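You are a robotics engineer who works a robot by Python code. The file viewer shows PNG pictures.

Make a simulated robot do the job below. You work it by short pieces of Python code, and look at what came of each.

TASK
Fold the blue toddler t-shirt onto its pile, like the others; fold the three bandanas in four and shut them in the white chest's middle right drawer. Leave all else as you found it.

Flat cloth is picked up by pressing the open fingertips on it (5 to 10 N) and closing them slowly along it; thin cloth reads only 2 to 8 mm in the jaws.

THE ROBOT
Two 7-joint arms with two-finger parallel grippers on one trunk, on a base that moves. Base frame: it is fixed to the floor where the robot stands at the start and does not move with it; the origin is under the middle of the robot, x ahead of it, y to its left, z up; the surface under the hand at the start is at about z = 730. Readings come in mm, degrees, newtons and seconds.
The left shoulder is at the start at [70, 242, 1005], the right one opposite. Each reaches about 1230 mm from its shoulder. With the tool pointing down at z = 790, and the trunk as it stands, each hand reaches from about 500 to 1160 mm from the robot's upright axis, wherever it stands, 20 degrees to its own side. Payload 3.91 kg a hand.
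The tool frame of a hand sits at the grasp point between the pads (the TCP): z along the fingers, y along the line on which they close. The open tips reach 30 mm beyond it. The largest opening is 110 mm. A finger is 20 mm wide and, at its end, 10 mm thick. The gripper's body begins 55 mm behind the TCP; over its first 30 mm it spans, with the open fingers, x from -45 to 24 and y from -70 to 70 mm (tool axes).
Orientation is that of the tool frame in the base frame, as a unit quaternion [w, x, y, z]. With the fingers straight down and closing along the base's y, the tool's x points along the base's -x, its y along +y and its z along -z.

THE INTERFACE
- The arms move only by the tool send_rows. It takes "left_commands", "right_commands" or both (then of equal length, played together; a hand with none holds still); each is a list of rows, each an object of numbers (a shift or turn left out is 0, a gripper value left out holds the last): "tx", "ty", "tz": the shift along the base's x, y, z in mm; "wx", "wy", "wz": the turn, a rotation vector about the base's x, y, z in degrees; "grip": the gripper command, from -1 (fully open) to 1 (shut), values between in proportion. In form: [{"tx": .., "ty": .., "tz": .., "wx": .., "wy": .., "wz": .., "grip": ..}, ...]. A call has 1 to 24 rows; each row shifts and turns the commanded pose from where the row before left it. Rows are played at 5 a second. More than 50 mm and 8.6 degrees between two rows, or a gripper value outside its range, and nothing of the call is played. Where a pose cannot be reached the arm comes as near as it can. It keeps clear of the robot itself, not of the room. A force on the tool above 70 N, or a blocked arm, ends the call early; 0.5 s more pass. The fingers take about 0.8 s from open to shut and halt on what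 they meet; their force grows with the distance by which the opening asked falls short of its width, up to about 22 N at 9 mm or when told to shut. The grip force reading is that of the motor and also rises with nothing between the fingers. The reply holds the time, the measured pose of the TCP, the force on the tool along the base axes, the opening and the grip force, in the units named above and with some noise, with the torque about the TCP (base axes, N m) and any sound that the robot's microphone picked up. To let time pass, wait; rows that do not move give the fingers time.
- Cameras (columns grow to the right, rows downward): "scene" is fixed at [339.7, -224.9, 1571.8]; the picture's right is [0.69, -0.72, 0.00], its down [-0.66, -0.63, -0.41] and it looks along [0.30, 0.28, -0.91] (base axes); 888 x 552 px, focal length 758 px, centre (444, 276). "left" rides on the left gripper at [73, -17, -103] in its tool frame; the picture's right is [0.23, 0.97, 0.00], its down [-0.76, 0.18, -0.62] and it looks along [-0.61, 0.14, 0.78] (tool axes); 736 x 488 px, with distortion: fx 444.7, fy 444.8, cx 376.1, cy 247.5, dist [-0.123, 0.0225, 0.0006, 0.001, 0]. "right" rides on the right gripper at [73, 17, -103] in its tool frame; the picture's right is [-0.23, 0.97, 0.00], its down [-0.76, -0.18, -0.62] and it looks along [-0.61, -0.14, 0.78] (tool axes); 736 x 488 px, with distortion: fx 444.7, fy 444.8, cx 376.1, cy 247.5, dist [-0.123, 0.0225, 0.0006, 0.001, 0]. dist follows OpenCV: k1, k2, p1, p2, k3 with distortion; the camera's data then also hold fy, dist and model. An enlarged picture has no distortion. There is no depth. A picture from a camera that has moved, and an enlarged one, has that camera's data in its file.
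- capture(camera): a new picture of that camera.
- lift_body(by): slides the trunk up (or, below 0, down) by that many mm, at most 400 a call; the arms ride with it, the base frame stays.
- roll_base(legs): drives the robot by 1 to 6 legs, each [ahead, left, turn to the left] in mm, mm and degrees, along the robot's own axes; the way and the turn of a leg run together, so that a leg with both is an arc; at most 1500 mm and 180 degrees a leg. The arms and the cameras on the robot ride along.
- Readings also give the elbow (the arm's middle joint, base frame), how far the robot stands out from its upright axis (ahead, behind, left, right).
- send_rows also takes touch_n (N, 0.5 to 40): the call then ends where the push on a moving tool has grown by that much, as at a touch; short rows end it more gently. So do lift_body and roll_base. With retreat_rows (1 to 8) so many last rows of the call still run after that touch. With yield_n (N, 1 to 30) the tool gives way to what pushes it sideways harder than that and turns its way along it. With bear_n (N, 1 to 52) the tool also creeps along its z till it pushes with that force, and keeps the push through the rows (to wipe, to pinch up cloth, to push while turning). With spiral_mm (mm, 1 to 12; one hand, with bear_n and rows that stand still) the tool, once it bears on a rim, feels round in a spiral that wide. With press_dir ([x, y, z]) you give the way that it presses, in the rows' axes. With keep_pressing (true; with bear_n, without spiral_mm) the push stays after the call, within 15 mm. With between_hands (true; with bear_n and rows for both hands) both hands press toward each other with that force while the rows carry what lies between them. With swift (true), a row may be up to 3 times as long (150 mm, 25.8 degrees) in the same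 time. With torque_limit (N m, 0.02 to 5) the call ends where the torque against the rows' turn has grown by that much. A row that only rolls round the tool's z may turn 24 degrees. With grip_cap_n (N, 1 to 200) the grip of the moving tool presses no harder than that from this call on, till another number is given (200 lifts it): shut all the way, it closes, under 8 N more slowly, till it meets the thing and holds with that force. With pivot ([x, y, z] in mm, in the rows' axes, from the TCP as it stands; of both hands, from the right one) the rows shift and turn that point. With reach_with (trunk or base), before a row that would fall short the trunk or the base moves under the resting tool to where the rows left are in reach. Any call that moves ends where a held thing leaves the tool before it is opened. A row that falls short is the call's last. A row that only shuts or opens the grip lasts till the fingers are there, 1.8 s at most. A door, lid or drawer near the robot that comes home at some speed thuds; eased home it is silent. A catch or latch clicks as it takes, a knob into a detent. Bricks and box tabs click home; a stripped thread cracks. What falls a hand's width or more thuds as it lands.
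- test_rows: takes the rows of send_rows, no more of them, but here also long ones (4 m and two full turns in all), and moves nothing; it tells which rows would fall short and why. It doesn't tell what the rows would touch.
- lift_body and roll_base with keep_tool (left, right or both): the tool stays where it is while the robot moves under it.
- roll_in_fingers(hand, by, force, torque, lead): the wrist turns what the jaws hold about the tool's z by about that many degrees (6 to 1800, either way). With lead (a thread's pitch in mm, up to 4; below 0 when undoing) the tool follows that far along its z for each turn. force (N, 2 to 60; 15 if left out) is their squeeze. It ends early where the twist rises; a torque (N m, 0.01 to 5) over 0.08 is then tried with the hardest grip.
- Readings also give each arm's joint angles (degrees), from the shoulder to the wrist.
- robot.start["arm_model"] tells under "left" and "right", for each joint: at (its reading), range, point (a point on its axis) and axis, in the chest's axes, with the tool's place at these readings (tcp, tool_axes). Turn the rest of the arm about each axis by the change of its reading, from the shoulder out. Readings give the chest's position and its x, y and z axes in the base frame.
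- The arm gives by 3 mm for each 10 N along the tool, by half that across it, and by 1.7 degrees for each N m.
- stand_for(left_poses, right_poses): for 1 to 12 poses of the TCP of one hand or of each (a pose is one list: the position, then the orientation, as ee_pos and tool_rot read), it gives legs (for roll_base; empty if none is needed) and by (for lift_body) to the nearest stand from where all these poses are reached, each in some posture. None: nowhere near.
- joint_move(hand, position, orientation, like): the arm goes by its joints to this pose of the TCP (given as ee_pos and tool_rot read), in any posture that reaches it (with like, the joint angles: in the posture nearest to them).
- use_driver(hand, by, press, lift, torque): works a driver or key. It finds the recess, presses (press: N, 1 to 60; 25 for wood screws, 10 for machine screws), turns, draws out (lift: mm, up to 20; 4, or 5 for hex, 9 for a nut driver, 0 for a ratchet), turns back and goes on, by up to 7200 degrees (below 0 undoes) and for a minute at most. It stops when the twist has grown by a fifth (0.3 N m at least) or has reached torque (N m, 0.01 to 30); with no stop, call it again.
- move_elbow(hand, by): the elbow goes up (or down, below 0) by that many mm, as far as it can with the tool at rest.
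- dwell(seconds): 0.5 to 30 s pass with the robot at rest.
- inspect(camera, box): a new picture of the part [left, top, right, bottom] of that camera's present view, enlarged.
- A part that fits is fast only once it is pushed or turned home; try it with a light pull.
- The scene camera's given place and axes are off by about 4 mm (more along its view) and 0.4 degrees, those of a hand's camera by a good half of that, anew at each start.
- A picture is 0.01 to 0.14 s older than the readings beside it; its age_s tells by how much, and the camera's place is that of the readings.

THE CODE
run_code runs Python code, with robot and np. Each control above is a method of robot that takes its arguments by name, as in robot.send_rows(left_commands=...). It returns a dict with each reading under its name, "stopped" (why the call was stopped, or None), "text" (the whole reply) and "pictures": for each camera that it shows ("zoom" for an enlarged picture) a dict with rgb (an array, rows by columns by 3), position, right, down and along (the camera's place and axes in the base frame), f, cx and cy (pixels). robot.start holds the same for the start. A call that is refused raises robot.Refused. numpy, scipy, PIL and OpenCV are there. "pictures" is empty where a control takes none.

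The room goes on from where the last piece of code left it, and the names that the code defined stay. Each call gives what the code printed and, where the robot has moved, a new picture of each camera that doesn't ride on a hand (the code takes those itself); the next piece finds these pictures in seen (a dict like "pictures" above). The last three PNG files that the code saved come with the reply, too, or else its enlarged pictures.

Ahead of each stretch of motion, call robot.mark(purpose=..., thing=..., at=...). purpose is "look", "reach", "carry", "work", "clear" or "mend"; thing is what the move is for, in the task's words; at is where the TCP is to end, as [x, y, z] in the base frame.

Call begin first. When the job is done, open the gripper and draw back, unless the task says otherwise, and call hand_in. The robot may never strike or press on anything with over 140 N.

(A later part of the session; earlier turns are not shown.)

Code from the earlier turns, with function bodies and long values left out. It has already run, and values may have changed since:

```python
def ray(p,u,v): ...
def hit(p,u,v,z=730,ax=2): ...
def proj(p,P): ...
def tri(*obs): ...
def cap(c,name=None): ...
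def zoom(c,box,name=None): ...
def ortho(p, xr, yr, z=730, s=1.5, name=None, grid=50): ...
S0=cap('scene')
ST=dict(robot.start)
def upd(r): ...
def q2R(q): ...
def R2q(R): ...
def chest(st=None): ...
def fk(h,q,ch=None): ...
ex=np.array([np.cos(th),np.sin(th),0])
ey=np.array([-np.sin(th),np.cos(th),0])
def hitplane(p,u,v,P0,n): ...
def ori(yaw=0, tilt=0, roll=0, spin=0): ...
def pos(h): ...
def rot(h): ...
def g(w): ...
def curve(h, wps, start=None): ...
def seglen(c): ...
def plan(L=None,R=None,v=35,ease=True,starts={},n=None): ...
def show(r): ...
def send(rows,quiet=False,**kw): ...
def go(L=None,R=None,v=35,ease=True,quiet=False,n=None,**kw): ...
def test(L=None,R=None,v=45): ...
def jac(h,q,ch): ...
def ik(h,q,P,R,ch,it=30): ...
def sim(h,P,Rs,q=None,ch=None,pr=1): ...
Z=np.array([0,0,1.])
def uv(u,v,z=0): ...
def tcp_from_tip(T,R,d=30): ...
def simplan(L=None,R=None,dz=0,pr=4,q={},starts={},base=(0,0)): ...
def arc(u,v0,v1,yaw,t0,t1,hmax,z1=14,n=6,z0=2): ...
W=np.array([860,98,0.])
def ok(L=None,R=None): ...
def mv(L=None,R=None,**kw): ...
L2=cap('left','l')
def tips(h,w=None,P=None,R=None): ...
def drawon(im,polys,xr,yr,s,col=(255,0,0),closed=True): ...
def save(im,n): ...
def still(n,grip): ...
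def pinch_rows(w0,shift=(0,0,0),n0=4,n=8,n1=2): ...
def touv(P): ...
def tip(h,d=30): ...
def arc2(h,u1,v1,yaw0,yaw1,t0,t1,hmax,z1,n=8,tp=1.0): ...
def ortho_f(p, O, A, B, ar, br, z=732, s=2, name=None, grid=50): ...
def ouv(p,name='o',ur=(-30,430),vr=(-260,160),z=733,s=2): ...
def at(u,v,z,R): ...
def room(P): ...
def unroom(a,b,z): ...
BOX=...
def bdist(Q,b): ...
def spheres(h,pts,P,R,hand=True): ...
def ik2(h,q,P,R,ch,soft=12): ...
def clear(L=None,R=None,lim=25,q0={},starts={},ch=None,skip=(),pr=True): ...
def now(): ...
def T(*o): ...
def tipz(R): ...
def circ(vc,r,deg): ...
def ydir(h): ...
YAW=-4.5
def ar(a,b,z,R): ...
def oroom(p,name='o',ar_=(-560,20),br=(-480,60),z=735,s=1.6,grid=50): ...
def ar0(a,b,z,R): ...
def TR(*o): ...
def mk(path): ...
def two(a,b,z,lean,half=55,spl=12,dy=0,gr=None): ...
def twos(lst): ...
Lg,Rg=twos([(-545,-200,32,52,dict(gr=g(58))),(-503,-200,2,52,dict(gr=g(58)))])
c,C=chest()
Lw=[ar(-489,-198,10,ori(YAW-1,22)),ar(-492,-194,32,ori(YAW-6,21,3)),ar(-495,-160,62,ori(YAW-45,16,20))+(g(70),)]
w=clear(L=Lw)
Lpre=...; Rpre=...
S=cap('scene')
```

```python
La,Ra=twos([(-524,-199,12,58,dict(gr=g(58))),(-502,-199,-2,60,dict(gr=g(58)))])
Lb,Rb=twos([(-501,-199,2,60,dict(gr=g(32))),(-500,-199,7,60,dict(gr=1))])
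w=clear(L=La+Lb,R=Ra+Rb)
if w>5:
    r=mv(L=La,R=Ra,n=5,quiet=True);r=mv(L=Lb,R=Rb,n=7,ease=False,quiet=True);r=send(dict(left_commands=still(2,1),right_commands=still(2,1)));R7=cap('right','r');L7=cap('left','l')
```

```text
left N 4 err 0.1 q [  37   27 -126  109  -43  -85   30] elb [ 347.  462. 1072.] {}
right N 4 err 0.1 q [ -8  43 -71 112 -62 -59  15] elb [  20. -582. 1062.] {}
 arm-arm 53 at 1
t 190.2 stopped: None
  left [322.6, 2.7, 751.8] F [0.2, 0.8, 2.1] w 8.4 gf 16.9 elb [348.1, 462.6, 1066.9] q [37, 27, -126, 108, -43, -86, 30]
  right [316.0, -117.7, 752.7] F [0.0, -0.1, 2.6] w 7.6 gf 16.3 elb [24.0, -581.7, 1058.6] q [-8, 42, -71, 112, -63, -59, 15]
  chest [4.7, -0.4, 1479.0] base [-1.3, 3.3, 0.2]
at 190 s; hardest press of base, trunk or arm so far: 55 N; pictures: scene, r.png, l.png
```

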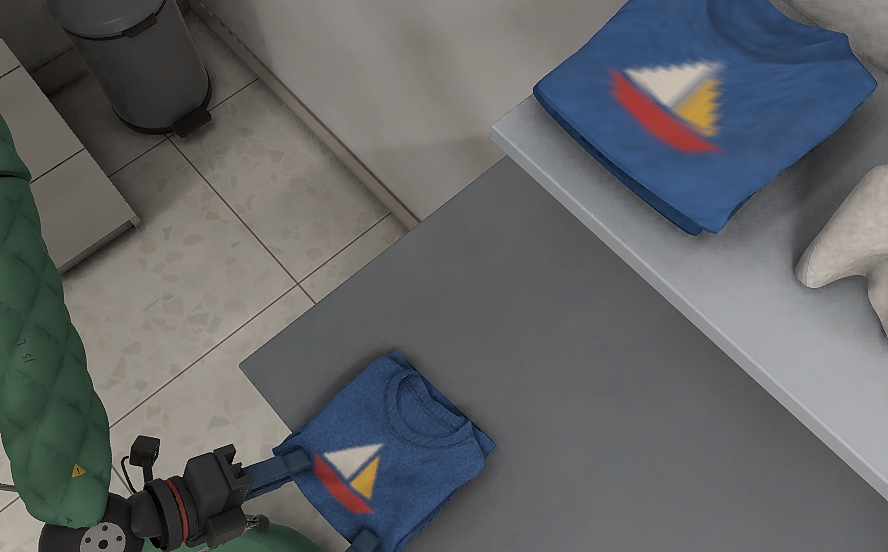

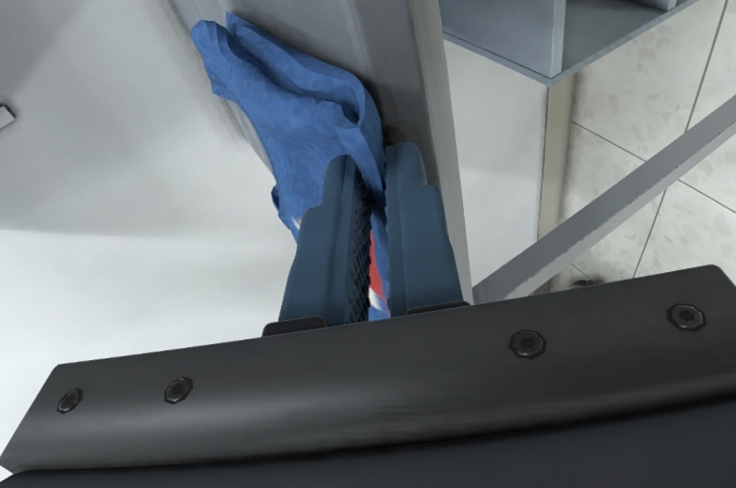

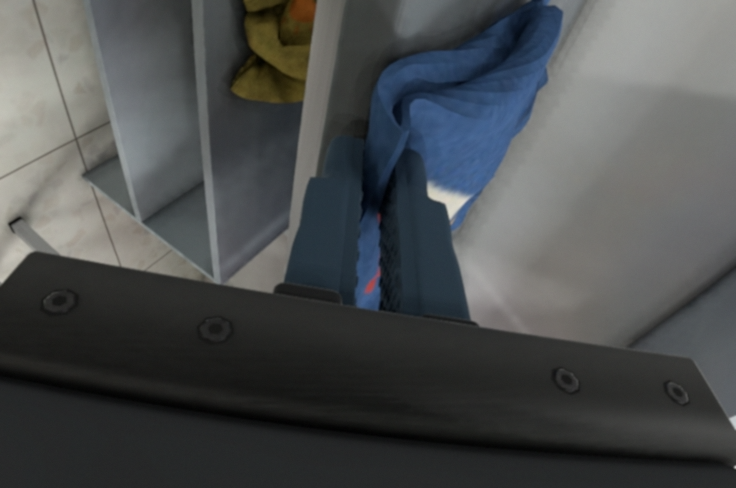

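```python
Lw,Rw=twos([(-490,-199,45,52),(-452,-199,110,38),(-390,-200,175,25),(-345,-205,250,17),(-325,-220,420,14),(-312,-232,615,14)])
w=clear(L=Lw,R=Rw)
if w>10:
    robot.mark(purpose='carry',thing='blue toddler t-shirt',at=list(map(float,two(-192,-234,425,60)[1][0])))
    r=mv(L=Lw,R=Rw,v=36);R7=cap('right','r');L7=cap('left','l');now()
```

```text
left N 21 err 0.1 q [ 92  30 -81 132  83 -86   6] elb [ 549.  488. 1502.] {'shelf': (44, 'body', 11), 'pile': (59, 'body', 12)}
right N 21 err 0.1 q [  62   52  -47  142   82 -103   -6] elb [ 394. -649. 1338.] {'shelf': (41, 'body', 11), 'pile': (56, 'body', 12)}
 arm-arm 51 at 0
t 195.6 stopped: None
  left [531.1, -46.4, 1374.2] F [-0.1, -1.1, -1.4] w 7.6 gf 14.7 elb [549.7, 489.9, 1508.2] q [93, 31, -82, 134, 82, -85, 7]
  right [518.4, -167.3, 1372.0] F [-0.4, 0.4, -0.8] w 7.2 gf 15.4 elb [395.1, -659.8, 1360.7] q [66, 53, -51, 144, 82, -100, -4]
  chest [11.7, -1.3, 1480.0] base [-1.3, 3.3, 0.2]
left {}
right {}
at 196 s; hardest press of base, trunk or arm so far: 55 N; pictures: scene, r.png, l.png
```

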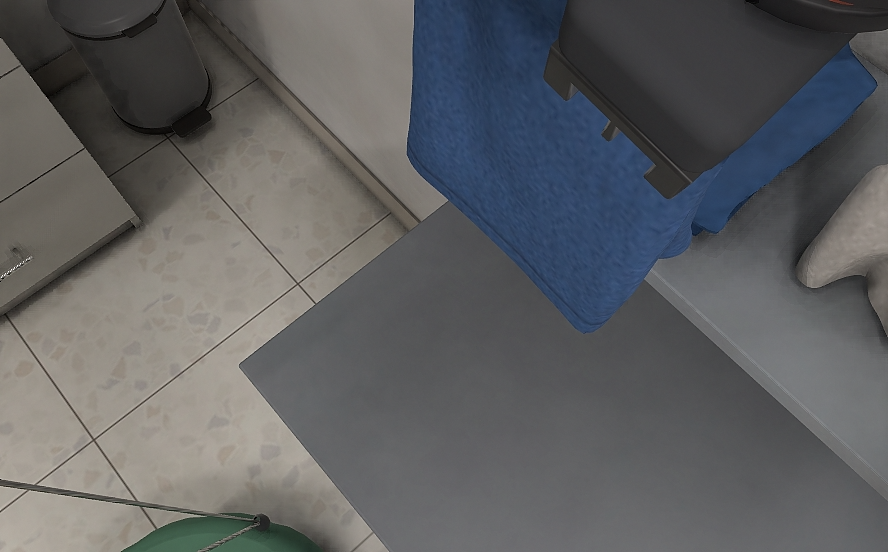

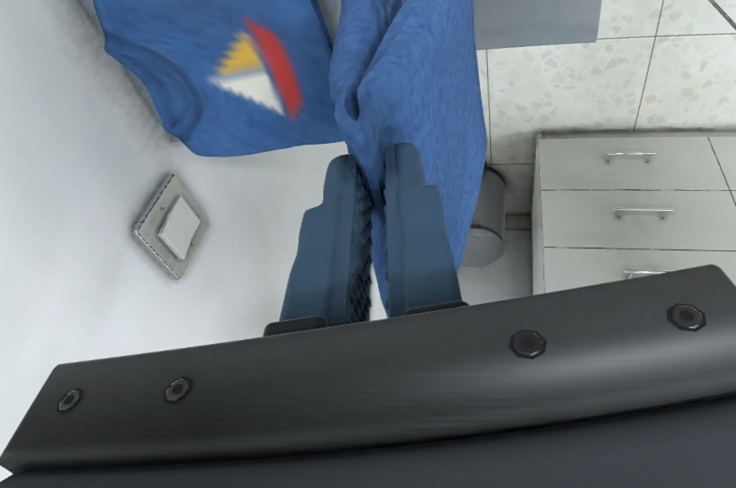

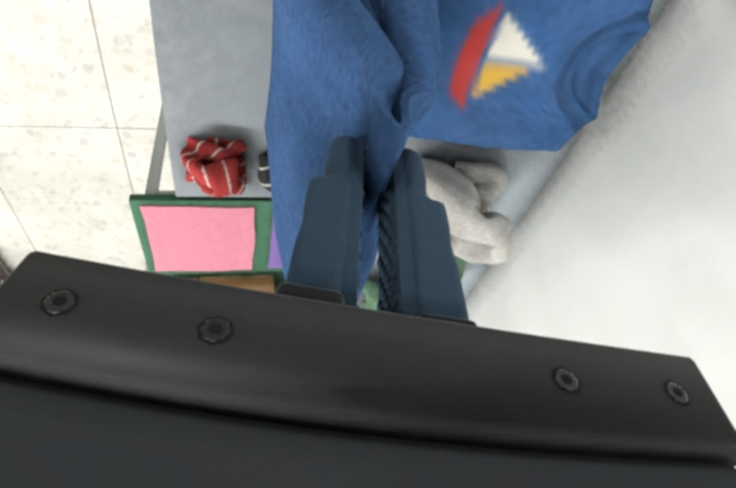

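```python
S=cap('scene');Rch=R7
print('hemR',TR((S,590,333),(L7,266,125)),'hemL',TR((S,408,160),(R7,487,150)))
print('pile nkR',TR((S0,848,35),(L7,597,118)),'shR',TR((S0,878,85),(L7,560,150)))
print('pile L',TR((L2,308,147),(R7,195,155)))
print('mast',TR((S0,722,64),(L7,543,68)),TR((S0,722,64),(R7,208,80)))
Zch=zoom('right',[500,100,736,290],'z1')
```

```text
hemR (array([-330.4, -305.5,  418.5]), [3.2, 3.2]) hemL (array([-341. , -159.9,  452.7]), [1.3, 1.3])
pile nkR (array([ -12.9, -270.7,  409.1]), [2.1, 2.1]) shR (array([ -36.3, -312.3,  412. ]), [3.0, 3.0])
pile L (array([ -53.1, -148. ,  421.5]), [2.8, 2.8])
mast (array([-105.6, -227.4,  411.1]), [1.0, 1.0]) (array([-127.5, -234.6,  437.2]), [2.2, 2.2])
at 196 s; hardest press of base, trunk or arm so far: 55 N; pictures: z1.png
```

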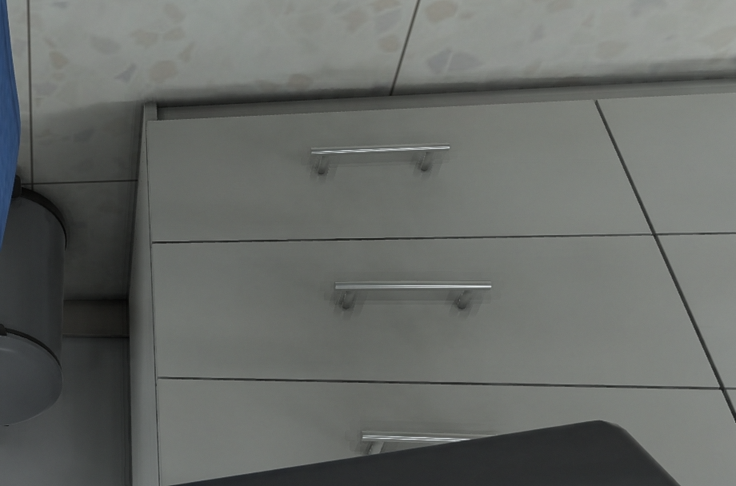

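```python
print(room([hitplane(L2,335,242,W,ex),hitplane(L2,431,170,W,ex)]))
BOX['pile']=([-222,-315,1119],[0,-150,1146])
P1=[(-200,-233,618,22,dict(dy=1)),(-85,-232,615,34,dict(dy=1)),(-27,-231,604,42,dict(dy=1)),(-25,-231,590,44,dict(dy=1))]
P2=[(-40,-231,570,46,dict(dy=1)),(-75,-232,552,48,dict(dy=1)),(-115,-232,522,52,dict(dy=1)),(-155,-233,480,57,dict(dy=1)),(-182,-233,447,60,dict(dy=1)),(-192,-233,433,62,dict(dy=1))]
Lw,Rw=twos(P1+P2);w=clear(L=Lw,R=Rw)
if w>8:
    Lw,Rw=twos(P1);r=mv(L=Lw,R=Rw,v=26);R7=cap('right','r');L7=cap('left','l');now()
```

```text
[[  -0.  -123.8 1230.2]
 [   0.   -37.9 1142.5]]
left N 17 err 0.0 q [  75   30 -104  130    3  -83   11] elb [ 541.  481. 1348.] {'shelf': (43, 'body', 17), 'pile': (59, 'body', 15), 'wall': (32, 'body', 9)}
right N 17 err 0.0 q [ 38  58 -65 139  -1 -70 -11] elb [ 283. -680. 1239.] {'shelf': (40, 'body', 17), 'pile': (58, 'body', 15), 'stuff': (30, 'cam', 16), 'wall': (28, 'body', 9)}
 arm-arm 52 at 0
t 198.9 stopped: None
  left [799.0, -70.2, 1340.9] F [0.1, -0.5, 0.2] w 7.1 gf 15.0 elb [560.7, 471.0, 1479.8] q [90, 29, -90, 112, 48, -71, -8]
  right [793.6, -194.6, 1341.4] F [0.2, 0.3, -0.6] w 7.0 gf 15.5 elb [410.2, -633.4, 1324.6] q [62, 50, -56, 121, 46, -79, -30]
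  chest [14.4, -1.0, 1479.4] base [-1.3, 3.3, 0.2]
left {'wall': (33, 'body')}
right {'wall': (28, 'body')}
at 200 s; hardest press of base, trunk or arm so far: 55 N; pictures: scene, r.png, l.png
```

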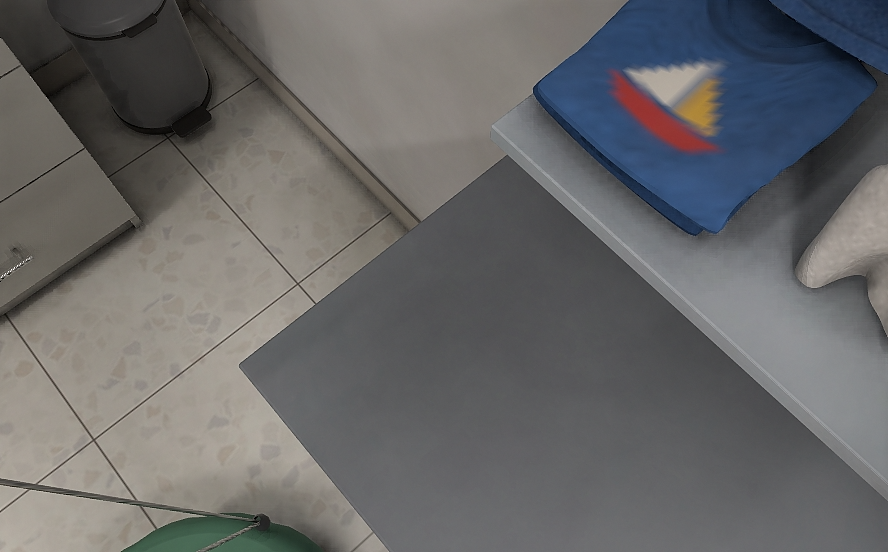

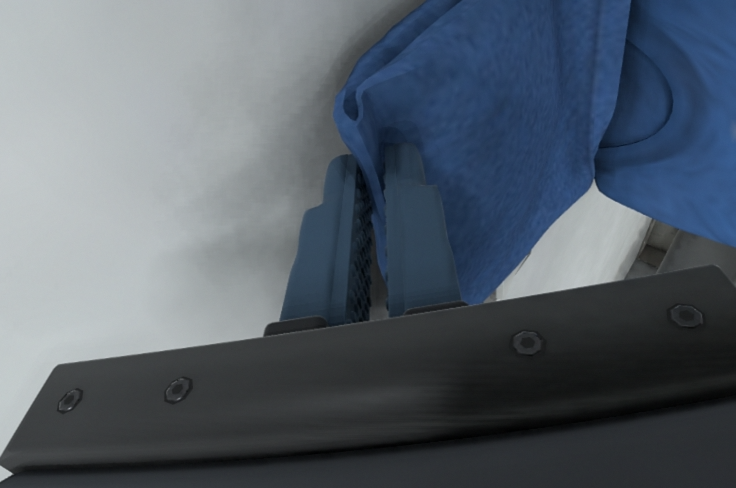

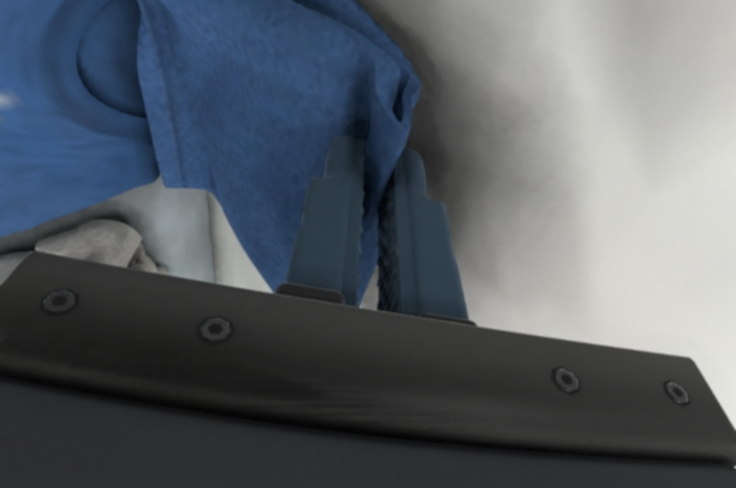

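```python
S=cap('scene')
print(room(hitplane(L7,163,186,unroom(0,-308,0),ey)),room(hitplane(R7,594,178,unroom(0,-156,0),ey)))
print(room(hitplane(S,770,0,unroom(0,-235,0),ey)),room(hitplane(S,887,74,unroom(0,-305,0),ey)))
for uv_ in [(770,0),(830,42),(887,74)]: print([room(hit(S,*uv_,z=z))[0] for z in(1150,1160,1170)])
print([room(hit(L7,143,70,z=z))[0] for z in(1150,1160,1170)],[room(hit(R7,627,40,z=z))[0] for z in(1150,1160,1170)])
```

```text
[[ -49.2 -308.  1160.3]] [[ -48.8 -156.  1152.9]]
[[-101.9 -235.  1204.9]] [[  26.9 -305.  1091.4]]
[array([ -43.4, -215.9, 1150. ]), array([ -54. , -219.4, 1160. ]), array([ -64.7, -222.9, 1170. ])]
[array([ -42.8, -268.6, 1150. ]), array([ -53.5, -270.9, 1160. ]), array([ -64.1, -273.1, 1170. ])]
[array([ -36.5, -312. , 1150. ]), array([ -47.4, -313.2, 1160. ]), array([ -58.2, -314.4, 1170. ])]
[array([ -47. , -226.1, 1150. ]), array([ -50.1, -220. , 1160. ]), array([ -53.2, -213.9, 1170. ])] [array([ -50.8, -257.2, 1150. ]), array([ -53.4, -262.6, 1160. ]), array([ -56. , -268.1, 1170. ])]
at 200 s; hardest press of base, trunk or arm so far: 55 N; pictures: none, as the robot has not moved
```

```python
P2=[(-24,-231,578,45,dict(dy=1)),(-48,-231,566,46,dict(dy=1)),(-88,-232,550,48,dict(dy=1)),(-128,-232,520,52,dict(dy=1)),(-168,-233,478,57,dict(dy=1)),(-192,-233,448,60,dict(dy=1)),(-199,-233,433,62,dict(dy=1))]
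Lw,Rw=twos(P2);w=clear(L=Lw,R=Rw)
if w>8:
    r=mv(L=Lw,R=Rw,v=18);R7=cap('right','r');L7=cap('left','l');S=cap('scene');oroom(S,ar_=(-280,20),br=(-380,-80),z=1160,s=2.8)
```

```text
left N 9 err 0.0 q [  76   29 -104  131    3  -84   12] elb [ 545.  479. 1348.] {'shelf': (49, 'body', 9), 'wall': (33, 'body', 0)}
right N 9 err 0.0 q [ 37  58 -65 141  -1 -71 -11] elb [ 282. -681. 1238.] {'shelf': (46, 'body', 9), 'stuff': (34, 'body', 6), 'wall': (28, 'body', 0)}
 arm-arm 53 at 1
t 203.3 stopped: None
  left [620.1, -54.9, 1179.9] F [2.2, 0.3, 9.6] w 7.0 gf 14.2 elb [537.4, 485.1, 1344.1] q [75, 30, -104, 131, 1, -84, 11]
  right [611.5, -176.6, 1181.5] F [-0.7, -1.2, 7.1] w 6.9 gf 15.3 elb [277.8, -677.8, 1234.2] q [37, 57, -65, 141, -3, -71, -11]
  chest [9.4, -2.1, 1479.0] base [-1.3, 3.3, 0.2]
at 204 s; hardest press of base, trunk or arm so far: 55 N; pictures: scene, r.png, l.png, o.png
```

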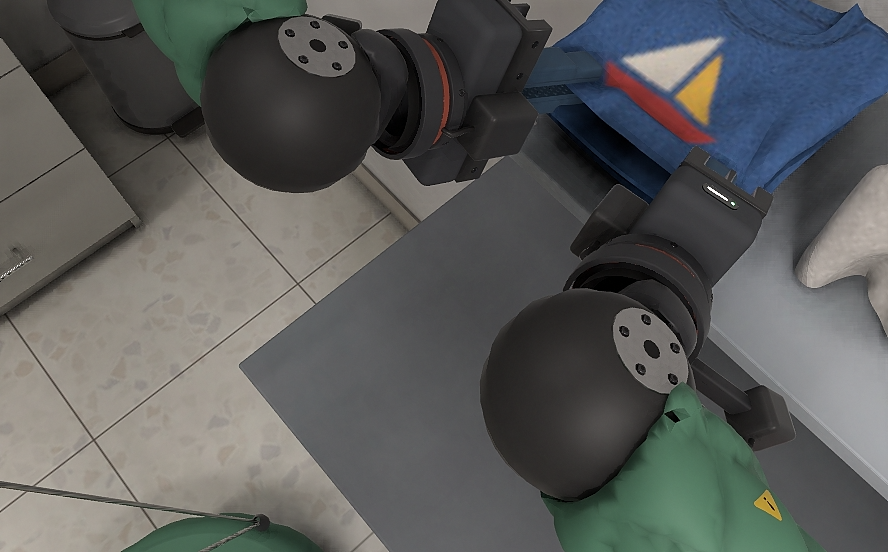

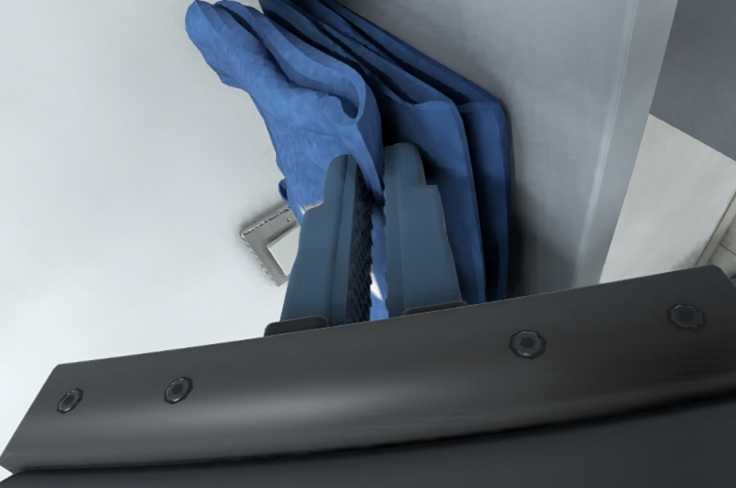

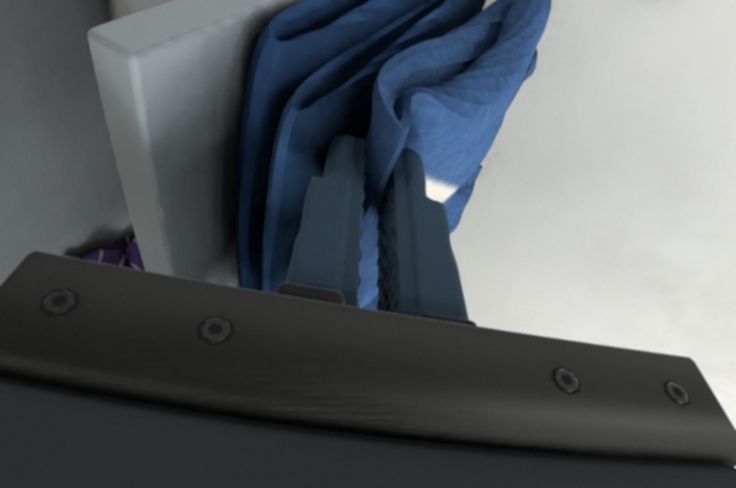

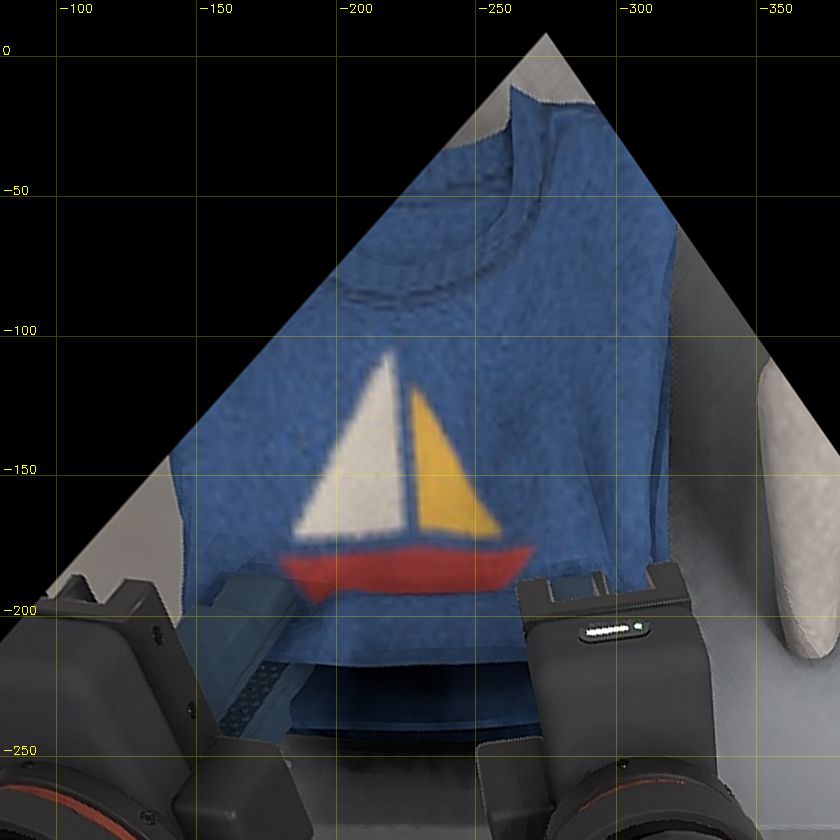

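```python
La,Ra=twos([(-197,-233,441,64,dict(dy=1,gr=g(20)))])
Lb,Rb=twos([(-215,-233,443,66,dict(dy=1,gr=g(24))),(-245,-233,444,66,dict(dy=1,gr=g(26))),(-272,-233,470,58,dict(dy=1,gr=g(30)))])
w=clear(L=La+Lb,R=Ra+Rb)
if w>8 and ok(La+Lb,Ra+Rb):
    robot.mark(purpose='clear',thing='blue toddler t-shirt',at=list(map(float,Rb[-1][0])))
    r=go(L=La,R=Ra,n=3,ease=False);r=mv(L=Lb,R=Rb,v=16);R7=cap('right','r');L7=cap('left','l');S=cap('scene');oroom(S,ar_=(-280,20),br=(-380,-80),z=1170,s=2.8)
```

```text
left N 5 err 0.1 q [  75   29 -101  139    9  -93   11] elb [ 542.  474. 1348.] {'shelf': (49, 'body', 1)}
right N 5 err 43.0 q [ -2  14 -14 144   4 -81 -70] elb [  94. -364.  952.] {'shelf': (46, 'body', 1), 'stuff': (43, 'cam', 1)}
 arm-arm 53 at 0
TEST: right hand would fall short: row 3, 4 (row 3: joint 4 at its end (1 is at the shoulder); short by 25.0 mm and 4.0 degrees; the last pose is in reach with the trunk moved by -450.0 mm; with reach_with the robot looks for a place from which the rows are in reach)
at 204 s; hardest press of base, trunk or arm so far: 55 N; pictures: scene
```

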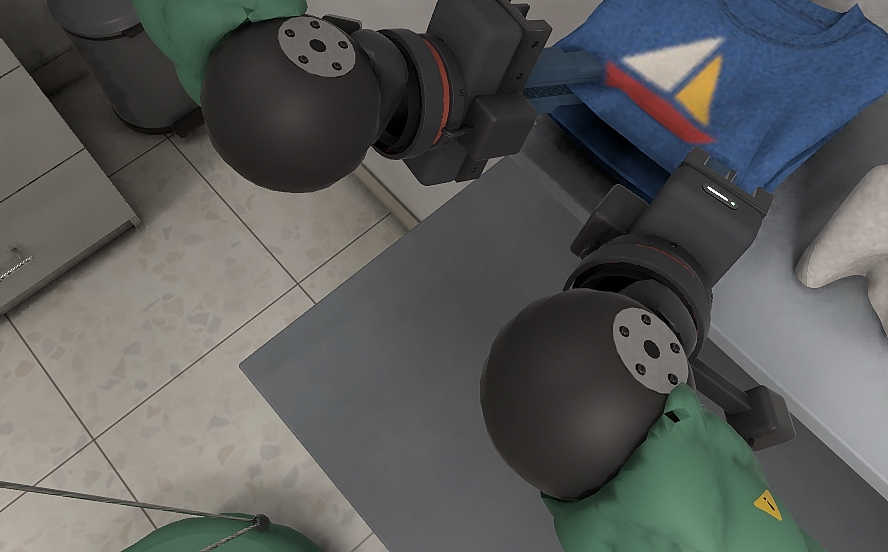

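```python
La,Ra=twos([(-197,-233,441,63,dict(dy=1,gr=g(20),spl=14))])
Lb,Rb=twos([(-215,-233,442,63,dict(dy=1,gr=g(24),spl=22)),(-243,-233,443,62,dict(dy=1,gr=g(26),spl=33,half=60)),(-272,-233,455,50,dict(dy=1,gr=g(30),spl=40,half=80))])
w=clear(L=La+Lb,R=Ra+Rb)
if w>8 and ok(La+Lb,Ra+Rb):
    robot.mark(purpose='clear',thing='blue toddler t-shirt',at=list(map(float,Rb[-1][0])))
    r=go(L=La,R=Ra,n=3,ease=False);r=mv(L=Lb,R=Rb,v=24);R7=cap('right','r');L7=cap('left','l');S=cap('scene');oroom(S,ar_=(-280,20),br=(-380,-80),z=1170,s=2.8)
```

```text
left N 7 err 0.0 q [  80   46 -106  139    9  -46   12] elb [ 464.  606. 1398.] {'shelf': (49, 'body', 1)}
right N 7 err 0.0 q [ 41  77 -67 143  25 -30 -16] elb [ 187. -761. 1373.] {'shelf': (46, 'body', 1), 'stuff': (39, 'cam', 1)}
 arm-arm 53 at 0
t 204.4 stopped: None
  left [622.8, -53.9, 1184.3] F [-3.0, 4.3, 12.6] w 18.0 gf 0.1 elb [534.0, 486.8, 1348.2] q [75, 31, -104, 131, 2, -82, 11]
  right [613.4, -177.0, 1185.1] F [-3.8, -1.9, 11.9] w 17.8 gf 0.1 elb [273.6, -684.8, 1240.5] q [37, 58, -64, 140, -1, -68, -12]
  chest [7.3, -0.0, 1479.1] base [-1.4, 3.3, 0.2]
t 207.6 stopped: None
  left [562.0, -14.1, 1194.5] F [-1.3, 0.3, 0.1] w 29.8 gf 0.1 elb [460.8, 606.5, 1391.0] q [79, 46, -106, 138, 9, -46, 12]
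  right [549.7, -214.3, 1194.8] F [-0.9, -1.2, 2.9] w 29.7 gf 0.0 elb [184.7, -759.6, 1373.4] q [42, 77, -68, 142, 25, -30, -16]
  chest [9.6, -2.4, 1478.4] base [-1.3, 3.3, 0.2]
at 208 s; hardest press of base, trunk or arm so far: 55 N; pictures: scene, r.png, l.png, o.png
```

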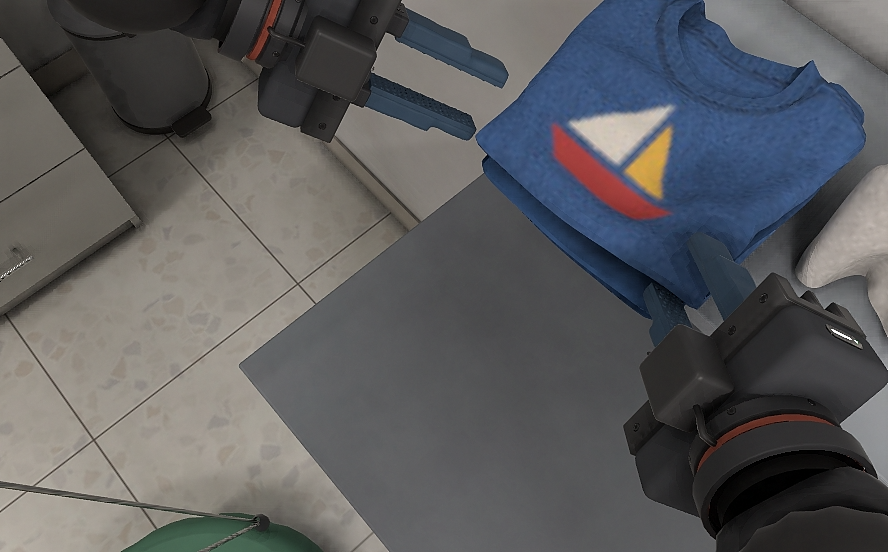

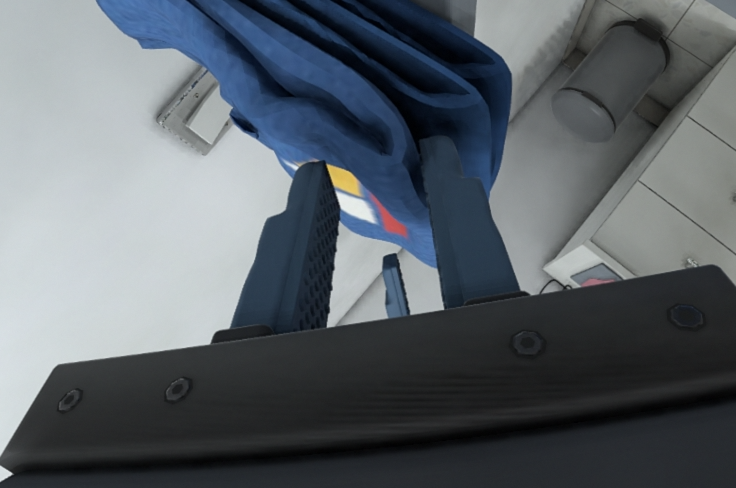

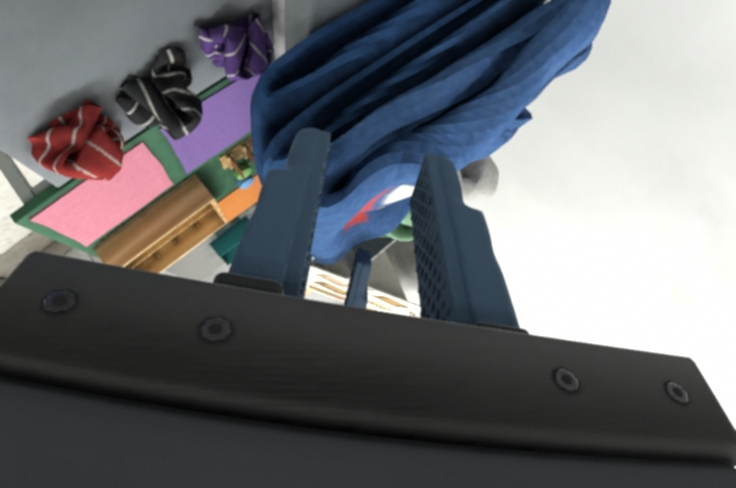

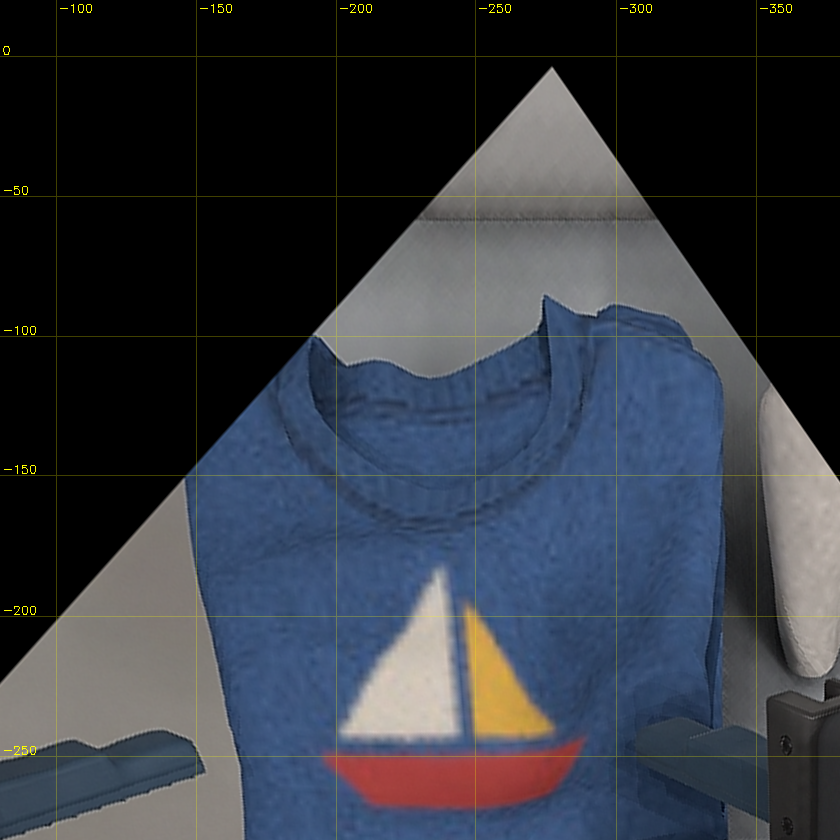

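```python
R1_=two(-272,-233,461,50,dy=1,gr=g(30),spl=40,half=80)[1]
R2_=two(-280,-233,463,46,dy=1,gr=g(30),spl=48,half=105)[1]
R3_=two(-300,-233,468,38,dy=1,gr=g(30),spl=55,half=140)[1]
BOX['pile']=([-295,-338,1119],[-70,-150,1175])
w=clear(R=[R1_,R2_,R3_])
if w>8 and ok(R=[R1_,R2_,R3_]):
    robot.mark(purpose='mend',thing='pile of t-shirts',at=list(map(float,R3_[0])))
    r=go(R=[R1_],n=2);r=mv(R=[R2_,R3_],v=20);R7=cap('right','r');L7=cap('left','l');S=cap('scene');oroom(S,ar_=(-340,-40),br=(-380,-80),z=1132,s=2.8)
```

```text
right N 5 err 0.1 q [ 54  88 -80 138 111 -15 -89] elb [ 122. -782. 1453.] {'stuff': (51, 'cam', 3)}
 arm-arm 197 at 1
t 208.5 stopped: None
  left [561.8, -13.7, 1194.5] F [0.4, 0.3, 0.1] w 29.8 gf 0.0 elb [460.0, 608.9, 1392.3] q [79, 46, -106, 138, 9, -46, 12]
  right [547.7, -209.5, 1205.4] F [-0.1, 0.1, 0.7] w 29.8 gf 0.0 elb [188.0, -761.7, 1374.4] q [42, 77, -68, 143, 26, -31, -16]
  chest [9.8, -2.2, 1478.4] base [-1.3, 3.3, 0.2]
t 210.4 stopped: None
  left [561.9, -13.7, 1194.3] F [0.0, 0.7, -0.9] w 29.8 gf 0.0 elb [460.0, 608.9, 1392.3] q [79, 46, -106, 138, 9, -46, 12]
  right [522.7, -275.6, 1210.4] F [-0.1, 0.4, -0.1] w 29.8 gf 0.0 elb [120.6, -779.1, 1450.3] q [53, 88, -79, 138, 111, -14, -90]
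  chest [9.6, -2.4, 1477.5] base [-1.3, 3.3, 0.2]
at 210 s; hardest press of base, trunk or arm so far: 55 N; pictures: scene, r.png, l.png, o.png
```

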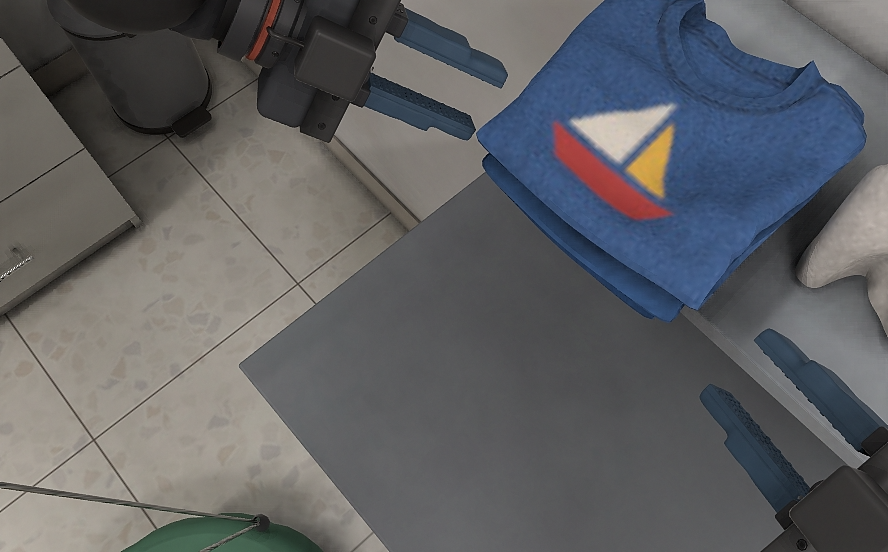

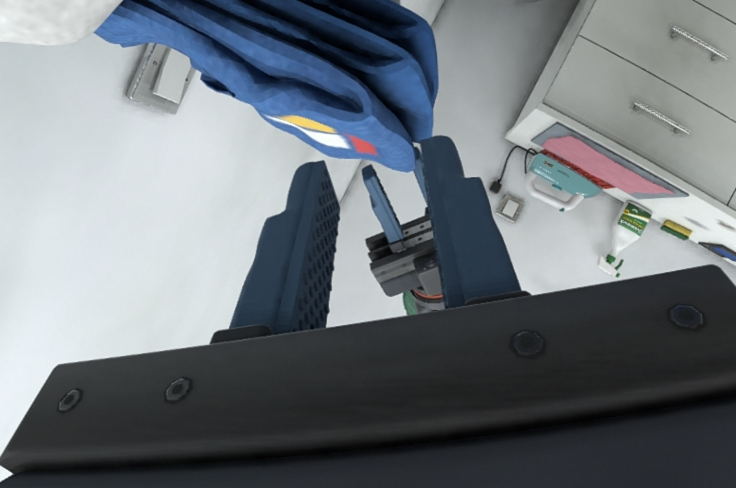

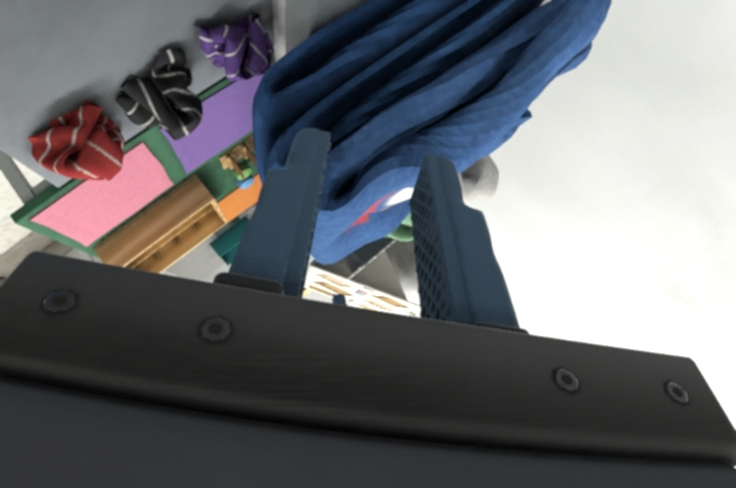

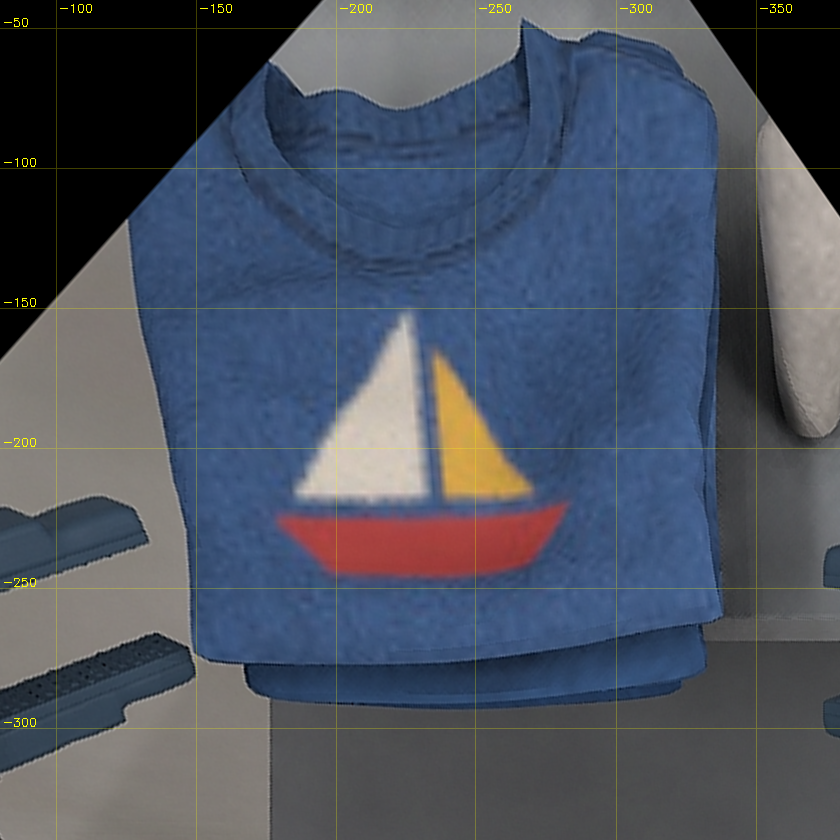

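```python
a=oroom(S0,None,ar_=(-320,-160),br=(-360,-120),z=1132,s=3.5,grid=20);b=oroom(S,None,ar_=(-320,-160),br=(-360,-120),z=1132,s=3.5,grid=20)
save(np.vstack([a,b]),'o')
```

```text
at 210 s; hardest press of base, trunk or arm so far: 55 N; pictures: o.png
```

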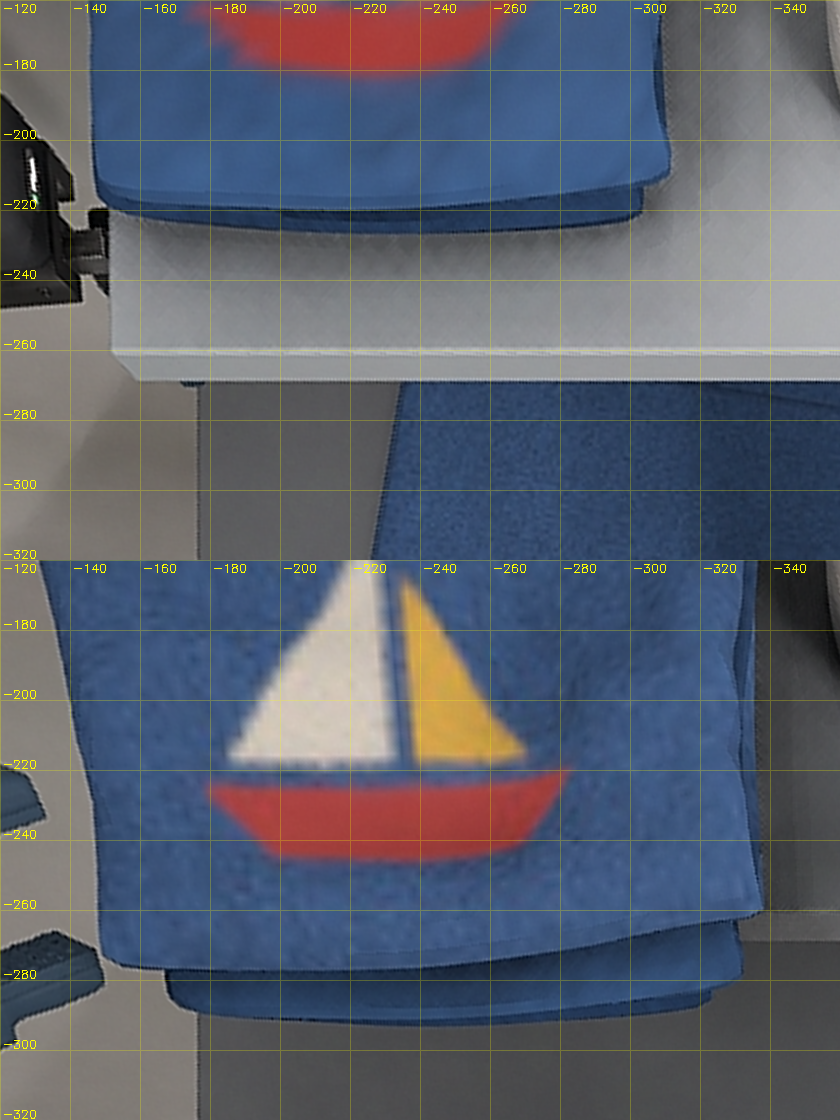

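```python
RL=ori(YAW+3,72)
Lw=[ar0(-305,-150,460,ori(YAW-60,45,38))+(g(50),),ar0(-335,-205,425,ori(YAW-25,62,12))+(g(80),),ar0(-312,-254,403,RL)+(g(84),)]
Rw=[(np.array([500,-380,1170.]),ori(40,30,-15),g(50)),(np.array([450,-500,1060.]),ori(-10,12),g(60))]
w=clear(L=Lw,R=Rw)
P,Rs=plan.poses['left'];print(room([p+R_[:,2]*30 for p,R_ in zip(P,Rs)])[::2])
if w>8 and ok(Lw,Rw):
    robot.mark(purpose='mend',thing='pile of t-shirts',at=list(map(float,Lw[-1][0])))
    r=go(L=Lw,R=Rw,v=34);R7=cap('right','r');L7=cap('left','l')
```

```text
left N 22 err 4.0 q [  4   5 -60 129 -52 -80  46] elb [125. 254. 939.] {}
right N 22 err 0.8 q [ 46  95 -81 134  55 -57  62] elb [  73. -785. 1487.] {'stuff': (56, 'cam', 0)}
 arm-arm 233 at 18
[[-270.7 -153.7 1179.3]
 [-280.1 -153.  1185. ]
 [-292.1 -151.8 1189.1]
 [-302.9 -150.3 1190.1]
 [-313.  -153.6 1188.3]
 [-323.  -165.1 1180.8]
 [-331.1 -181.  1170.1]
 [-335.1 -197.7 1159.3]
 [-333.2 -211.8 1151.5]
 [-328.  -226.2 1144.8]
 [-320.1 -241.7 1138. ]
 [-312.  -254.  1133. ]]
TEST: left hand would fall short: row 7 (row 7: joint 4 at its end (1 is at the shoulder); short by 6.0 mm and 3.0 degrees; another posture of the arm reaches the last pose; with reach_with the robot looks for a place from which the rows are in reach)
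at 210 s; hardest press of base, trunk or arm so far: 55 N; pictures: scene
```

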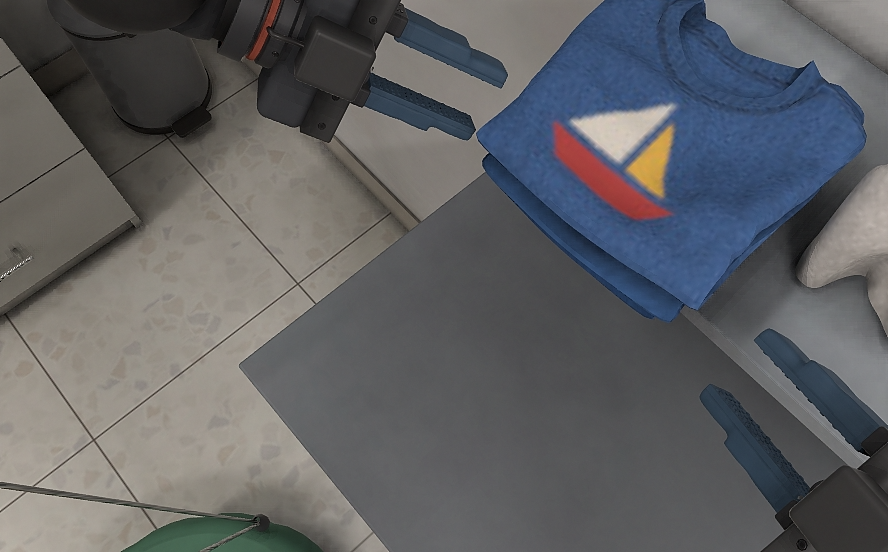

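```python
Rw=[(np.array([480,-400,1200.]),ori(100,30,-15),g(40)),(np.array([380,-560,1150.]),ori(150,25),g(60))]
w=clear(R=Rw)
if w>8 and ok(R=Rw):
    robot.mark(purpose='look',thing='floor behind the robot',at=[380,-560,1150])
    r=go(R=Rw,v=40);Rb_=cap('right','r')
```

```text
right N 15 err 0.1 q [  52  101  -77  126  102  -81 -128] elb [  22. -780. 1529.] {'stuff': (56, 'cam', 0)}
 arm-arm 281 at 0
t 214.1 stopped: None
  left [561.6, -13.8, 1194.4] F [-0.7, 0.3, 0.3] w 29.8 gf 0.1 elb [459.4, 606.3, 1390.9] q [79, 46, -106, 138, 9, -45, 12]
  right [377.7, -558.6, 1150.4] F [-0.5, -0.8, -0.2] w 59.9 gf 0.0 elb [19.3, -776.5, 1525.7] q [55, 101, -79, 127, 102, -82, -128]
  chest [9.2, -2.5, 1479.9] base [-1.3, 3.3, 0.2]
at 214 s; hardest press of base, trunk or arm so far: 55 N; pictures: scene, r.png
```

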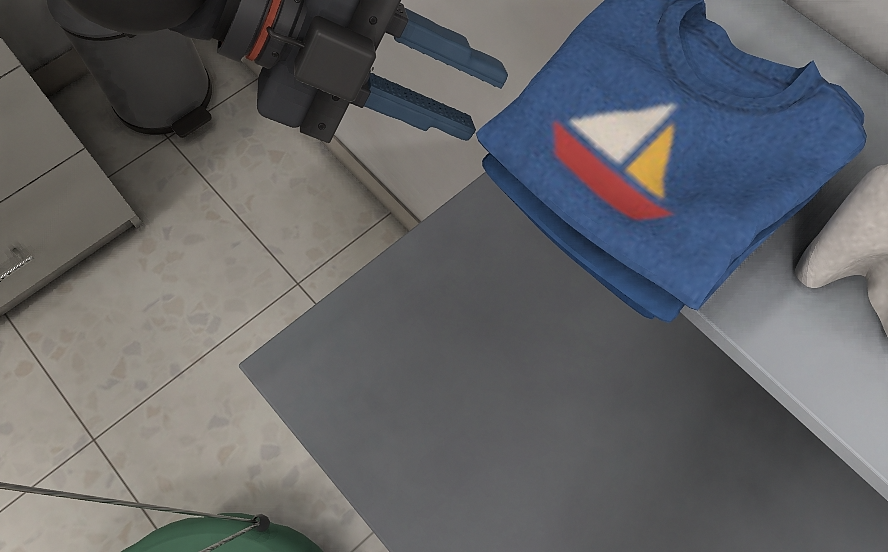

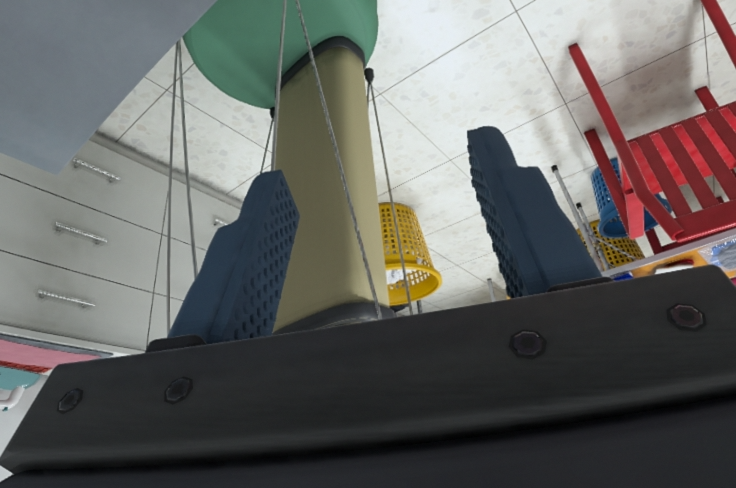

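```python
for n,p_ in dict(chair1=(573,47),chair2=(590,133),chair3=(700,90),basket=(400,205),leg=(555,168),chestR=(97,133),chestL=(243,205),base1=(183,40),base2=(378,30)).items(): print(n,hit(Rb_,*p_,z=0))
ortho(Rb_,(-1600,500),(-1100,1100),z=0,s=.4,grid=200,name='o');
```

```text
chair1 [-808.7 -562.9    0. ]
chair2 [-1332.2  -447.3     0. ]
chair3 [-1412.4  -906.2     0. ]
basket [-1137.    485.9     0. ]
leg [-1467.2  -225.2     0. ]
chestR [189.5 902.1   0. ]
chestL [-528.5  981.7    0. ]
base1 [139.6 311.5   0. ]
base2 [-283.3 -121.6    0. ]
at 214 s; hardest press of base, trunk or arm so far: 55 N; pictures: o.png
```

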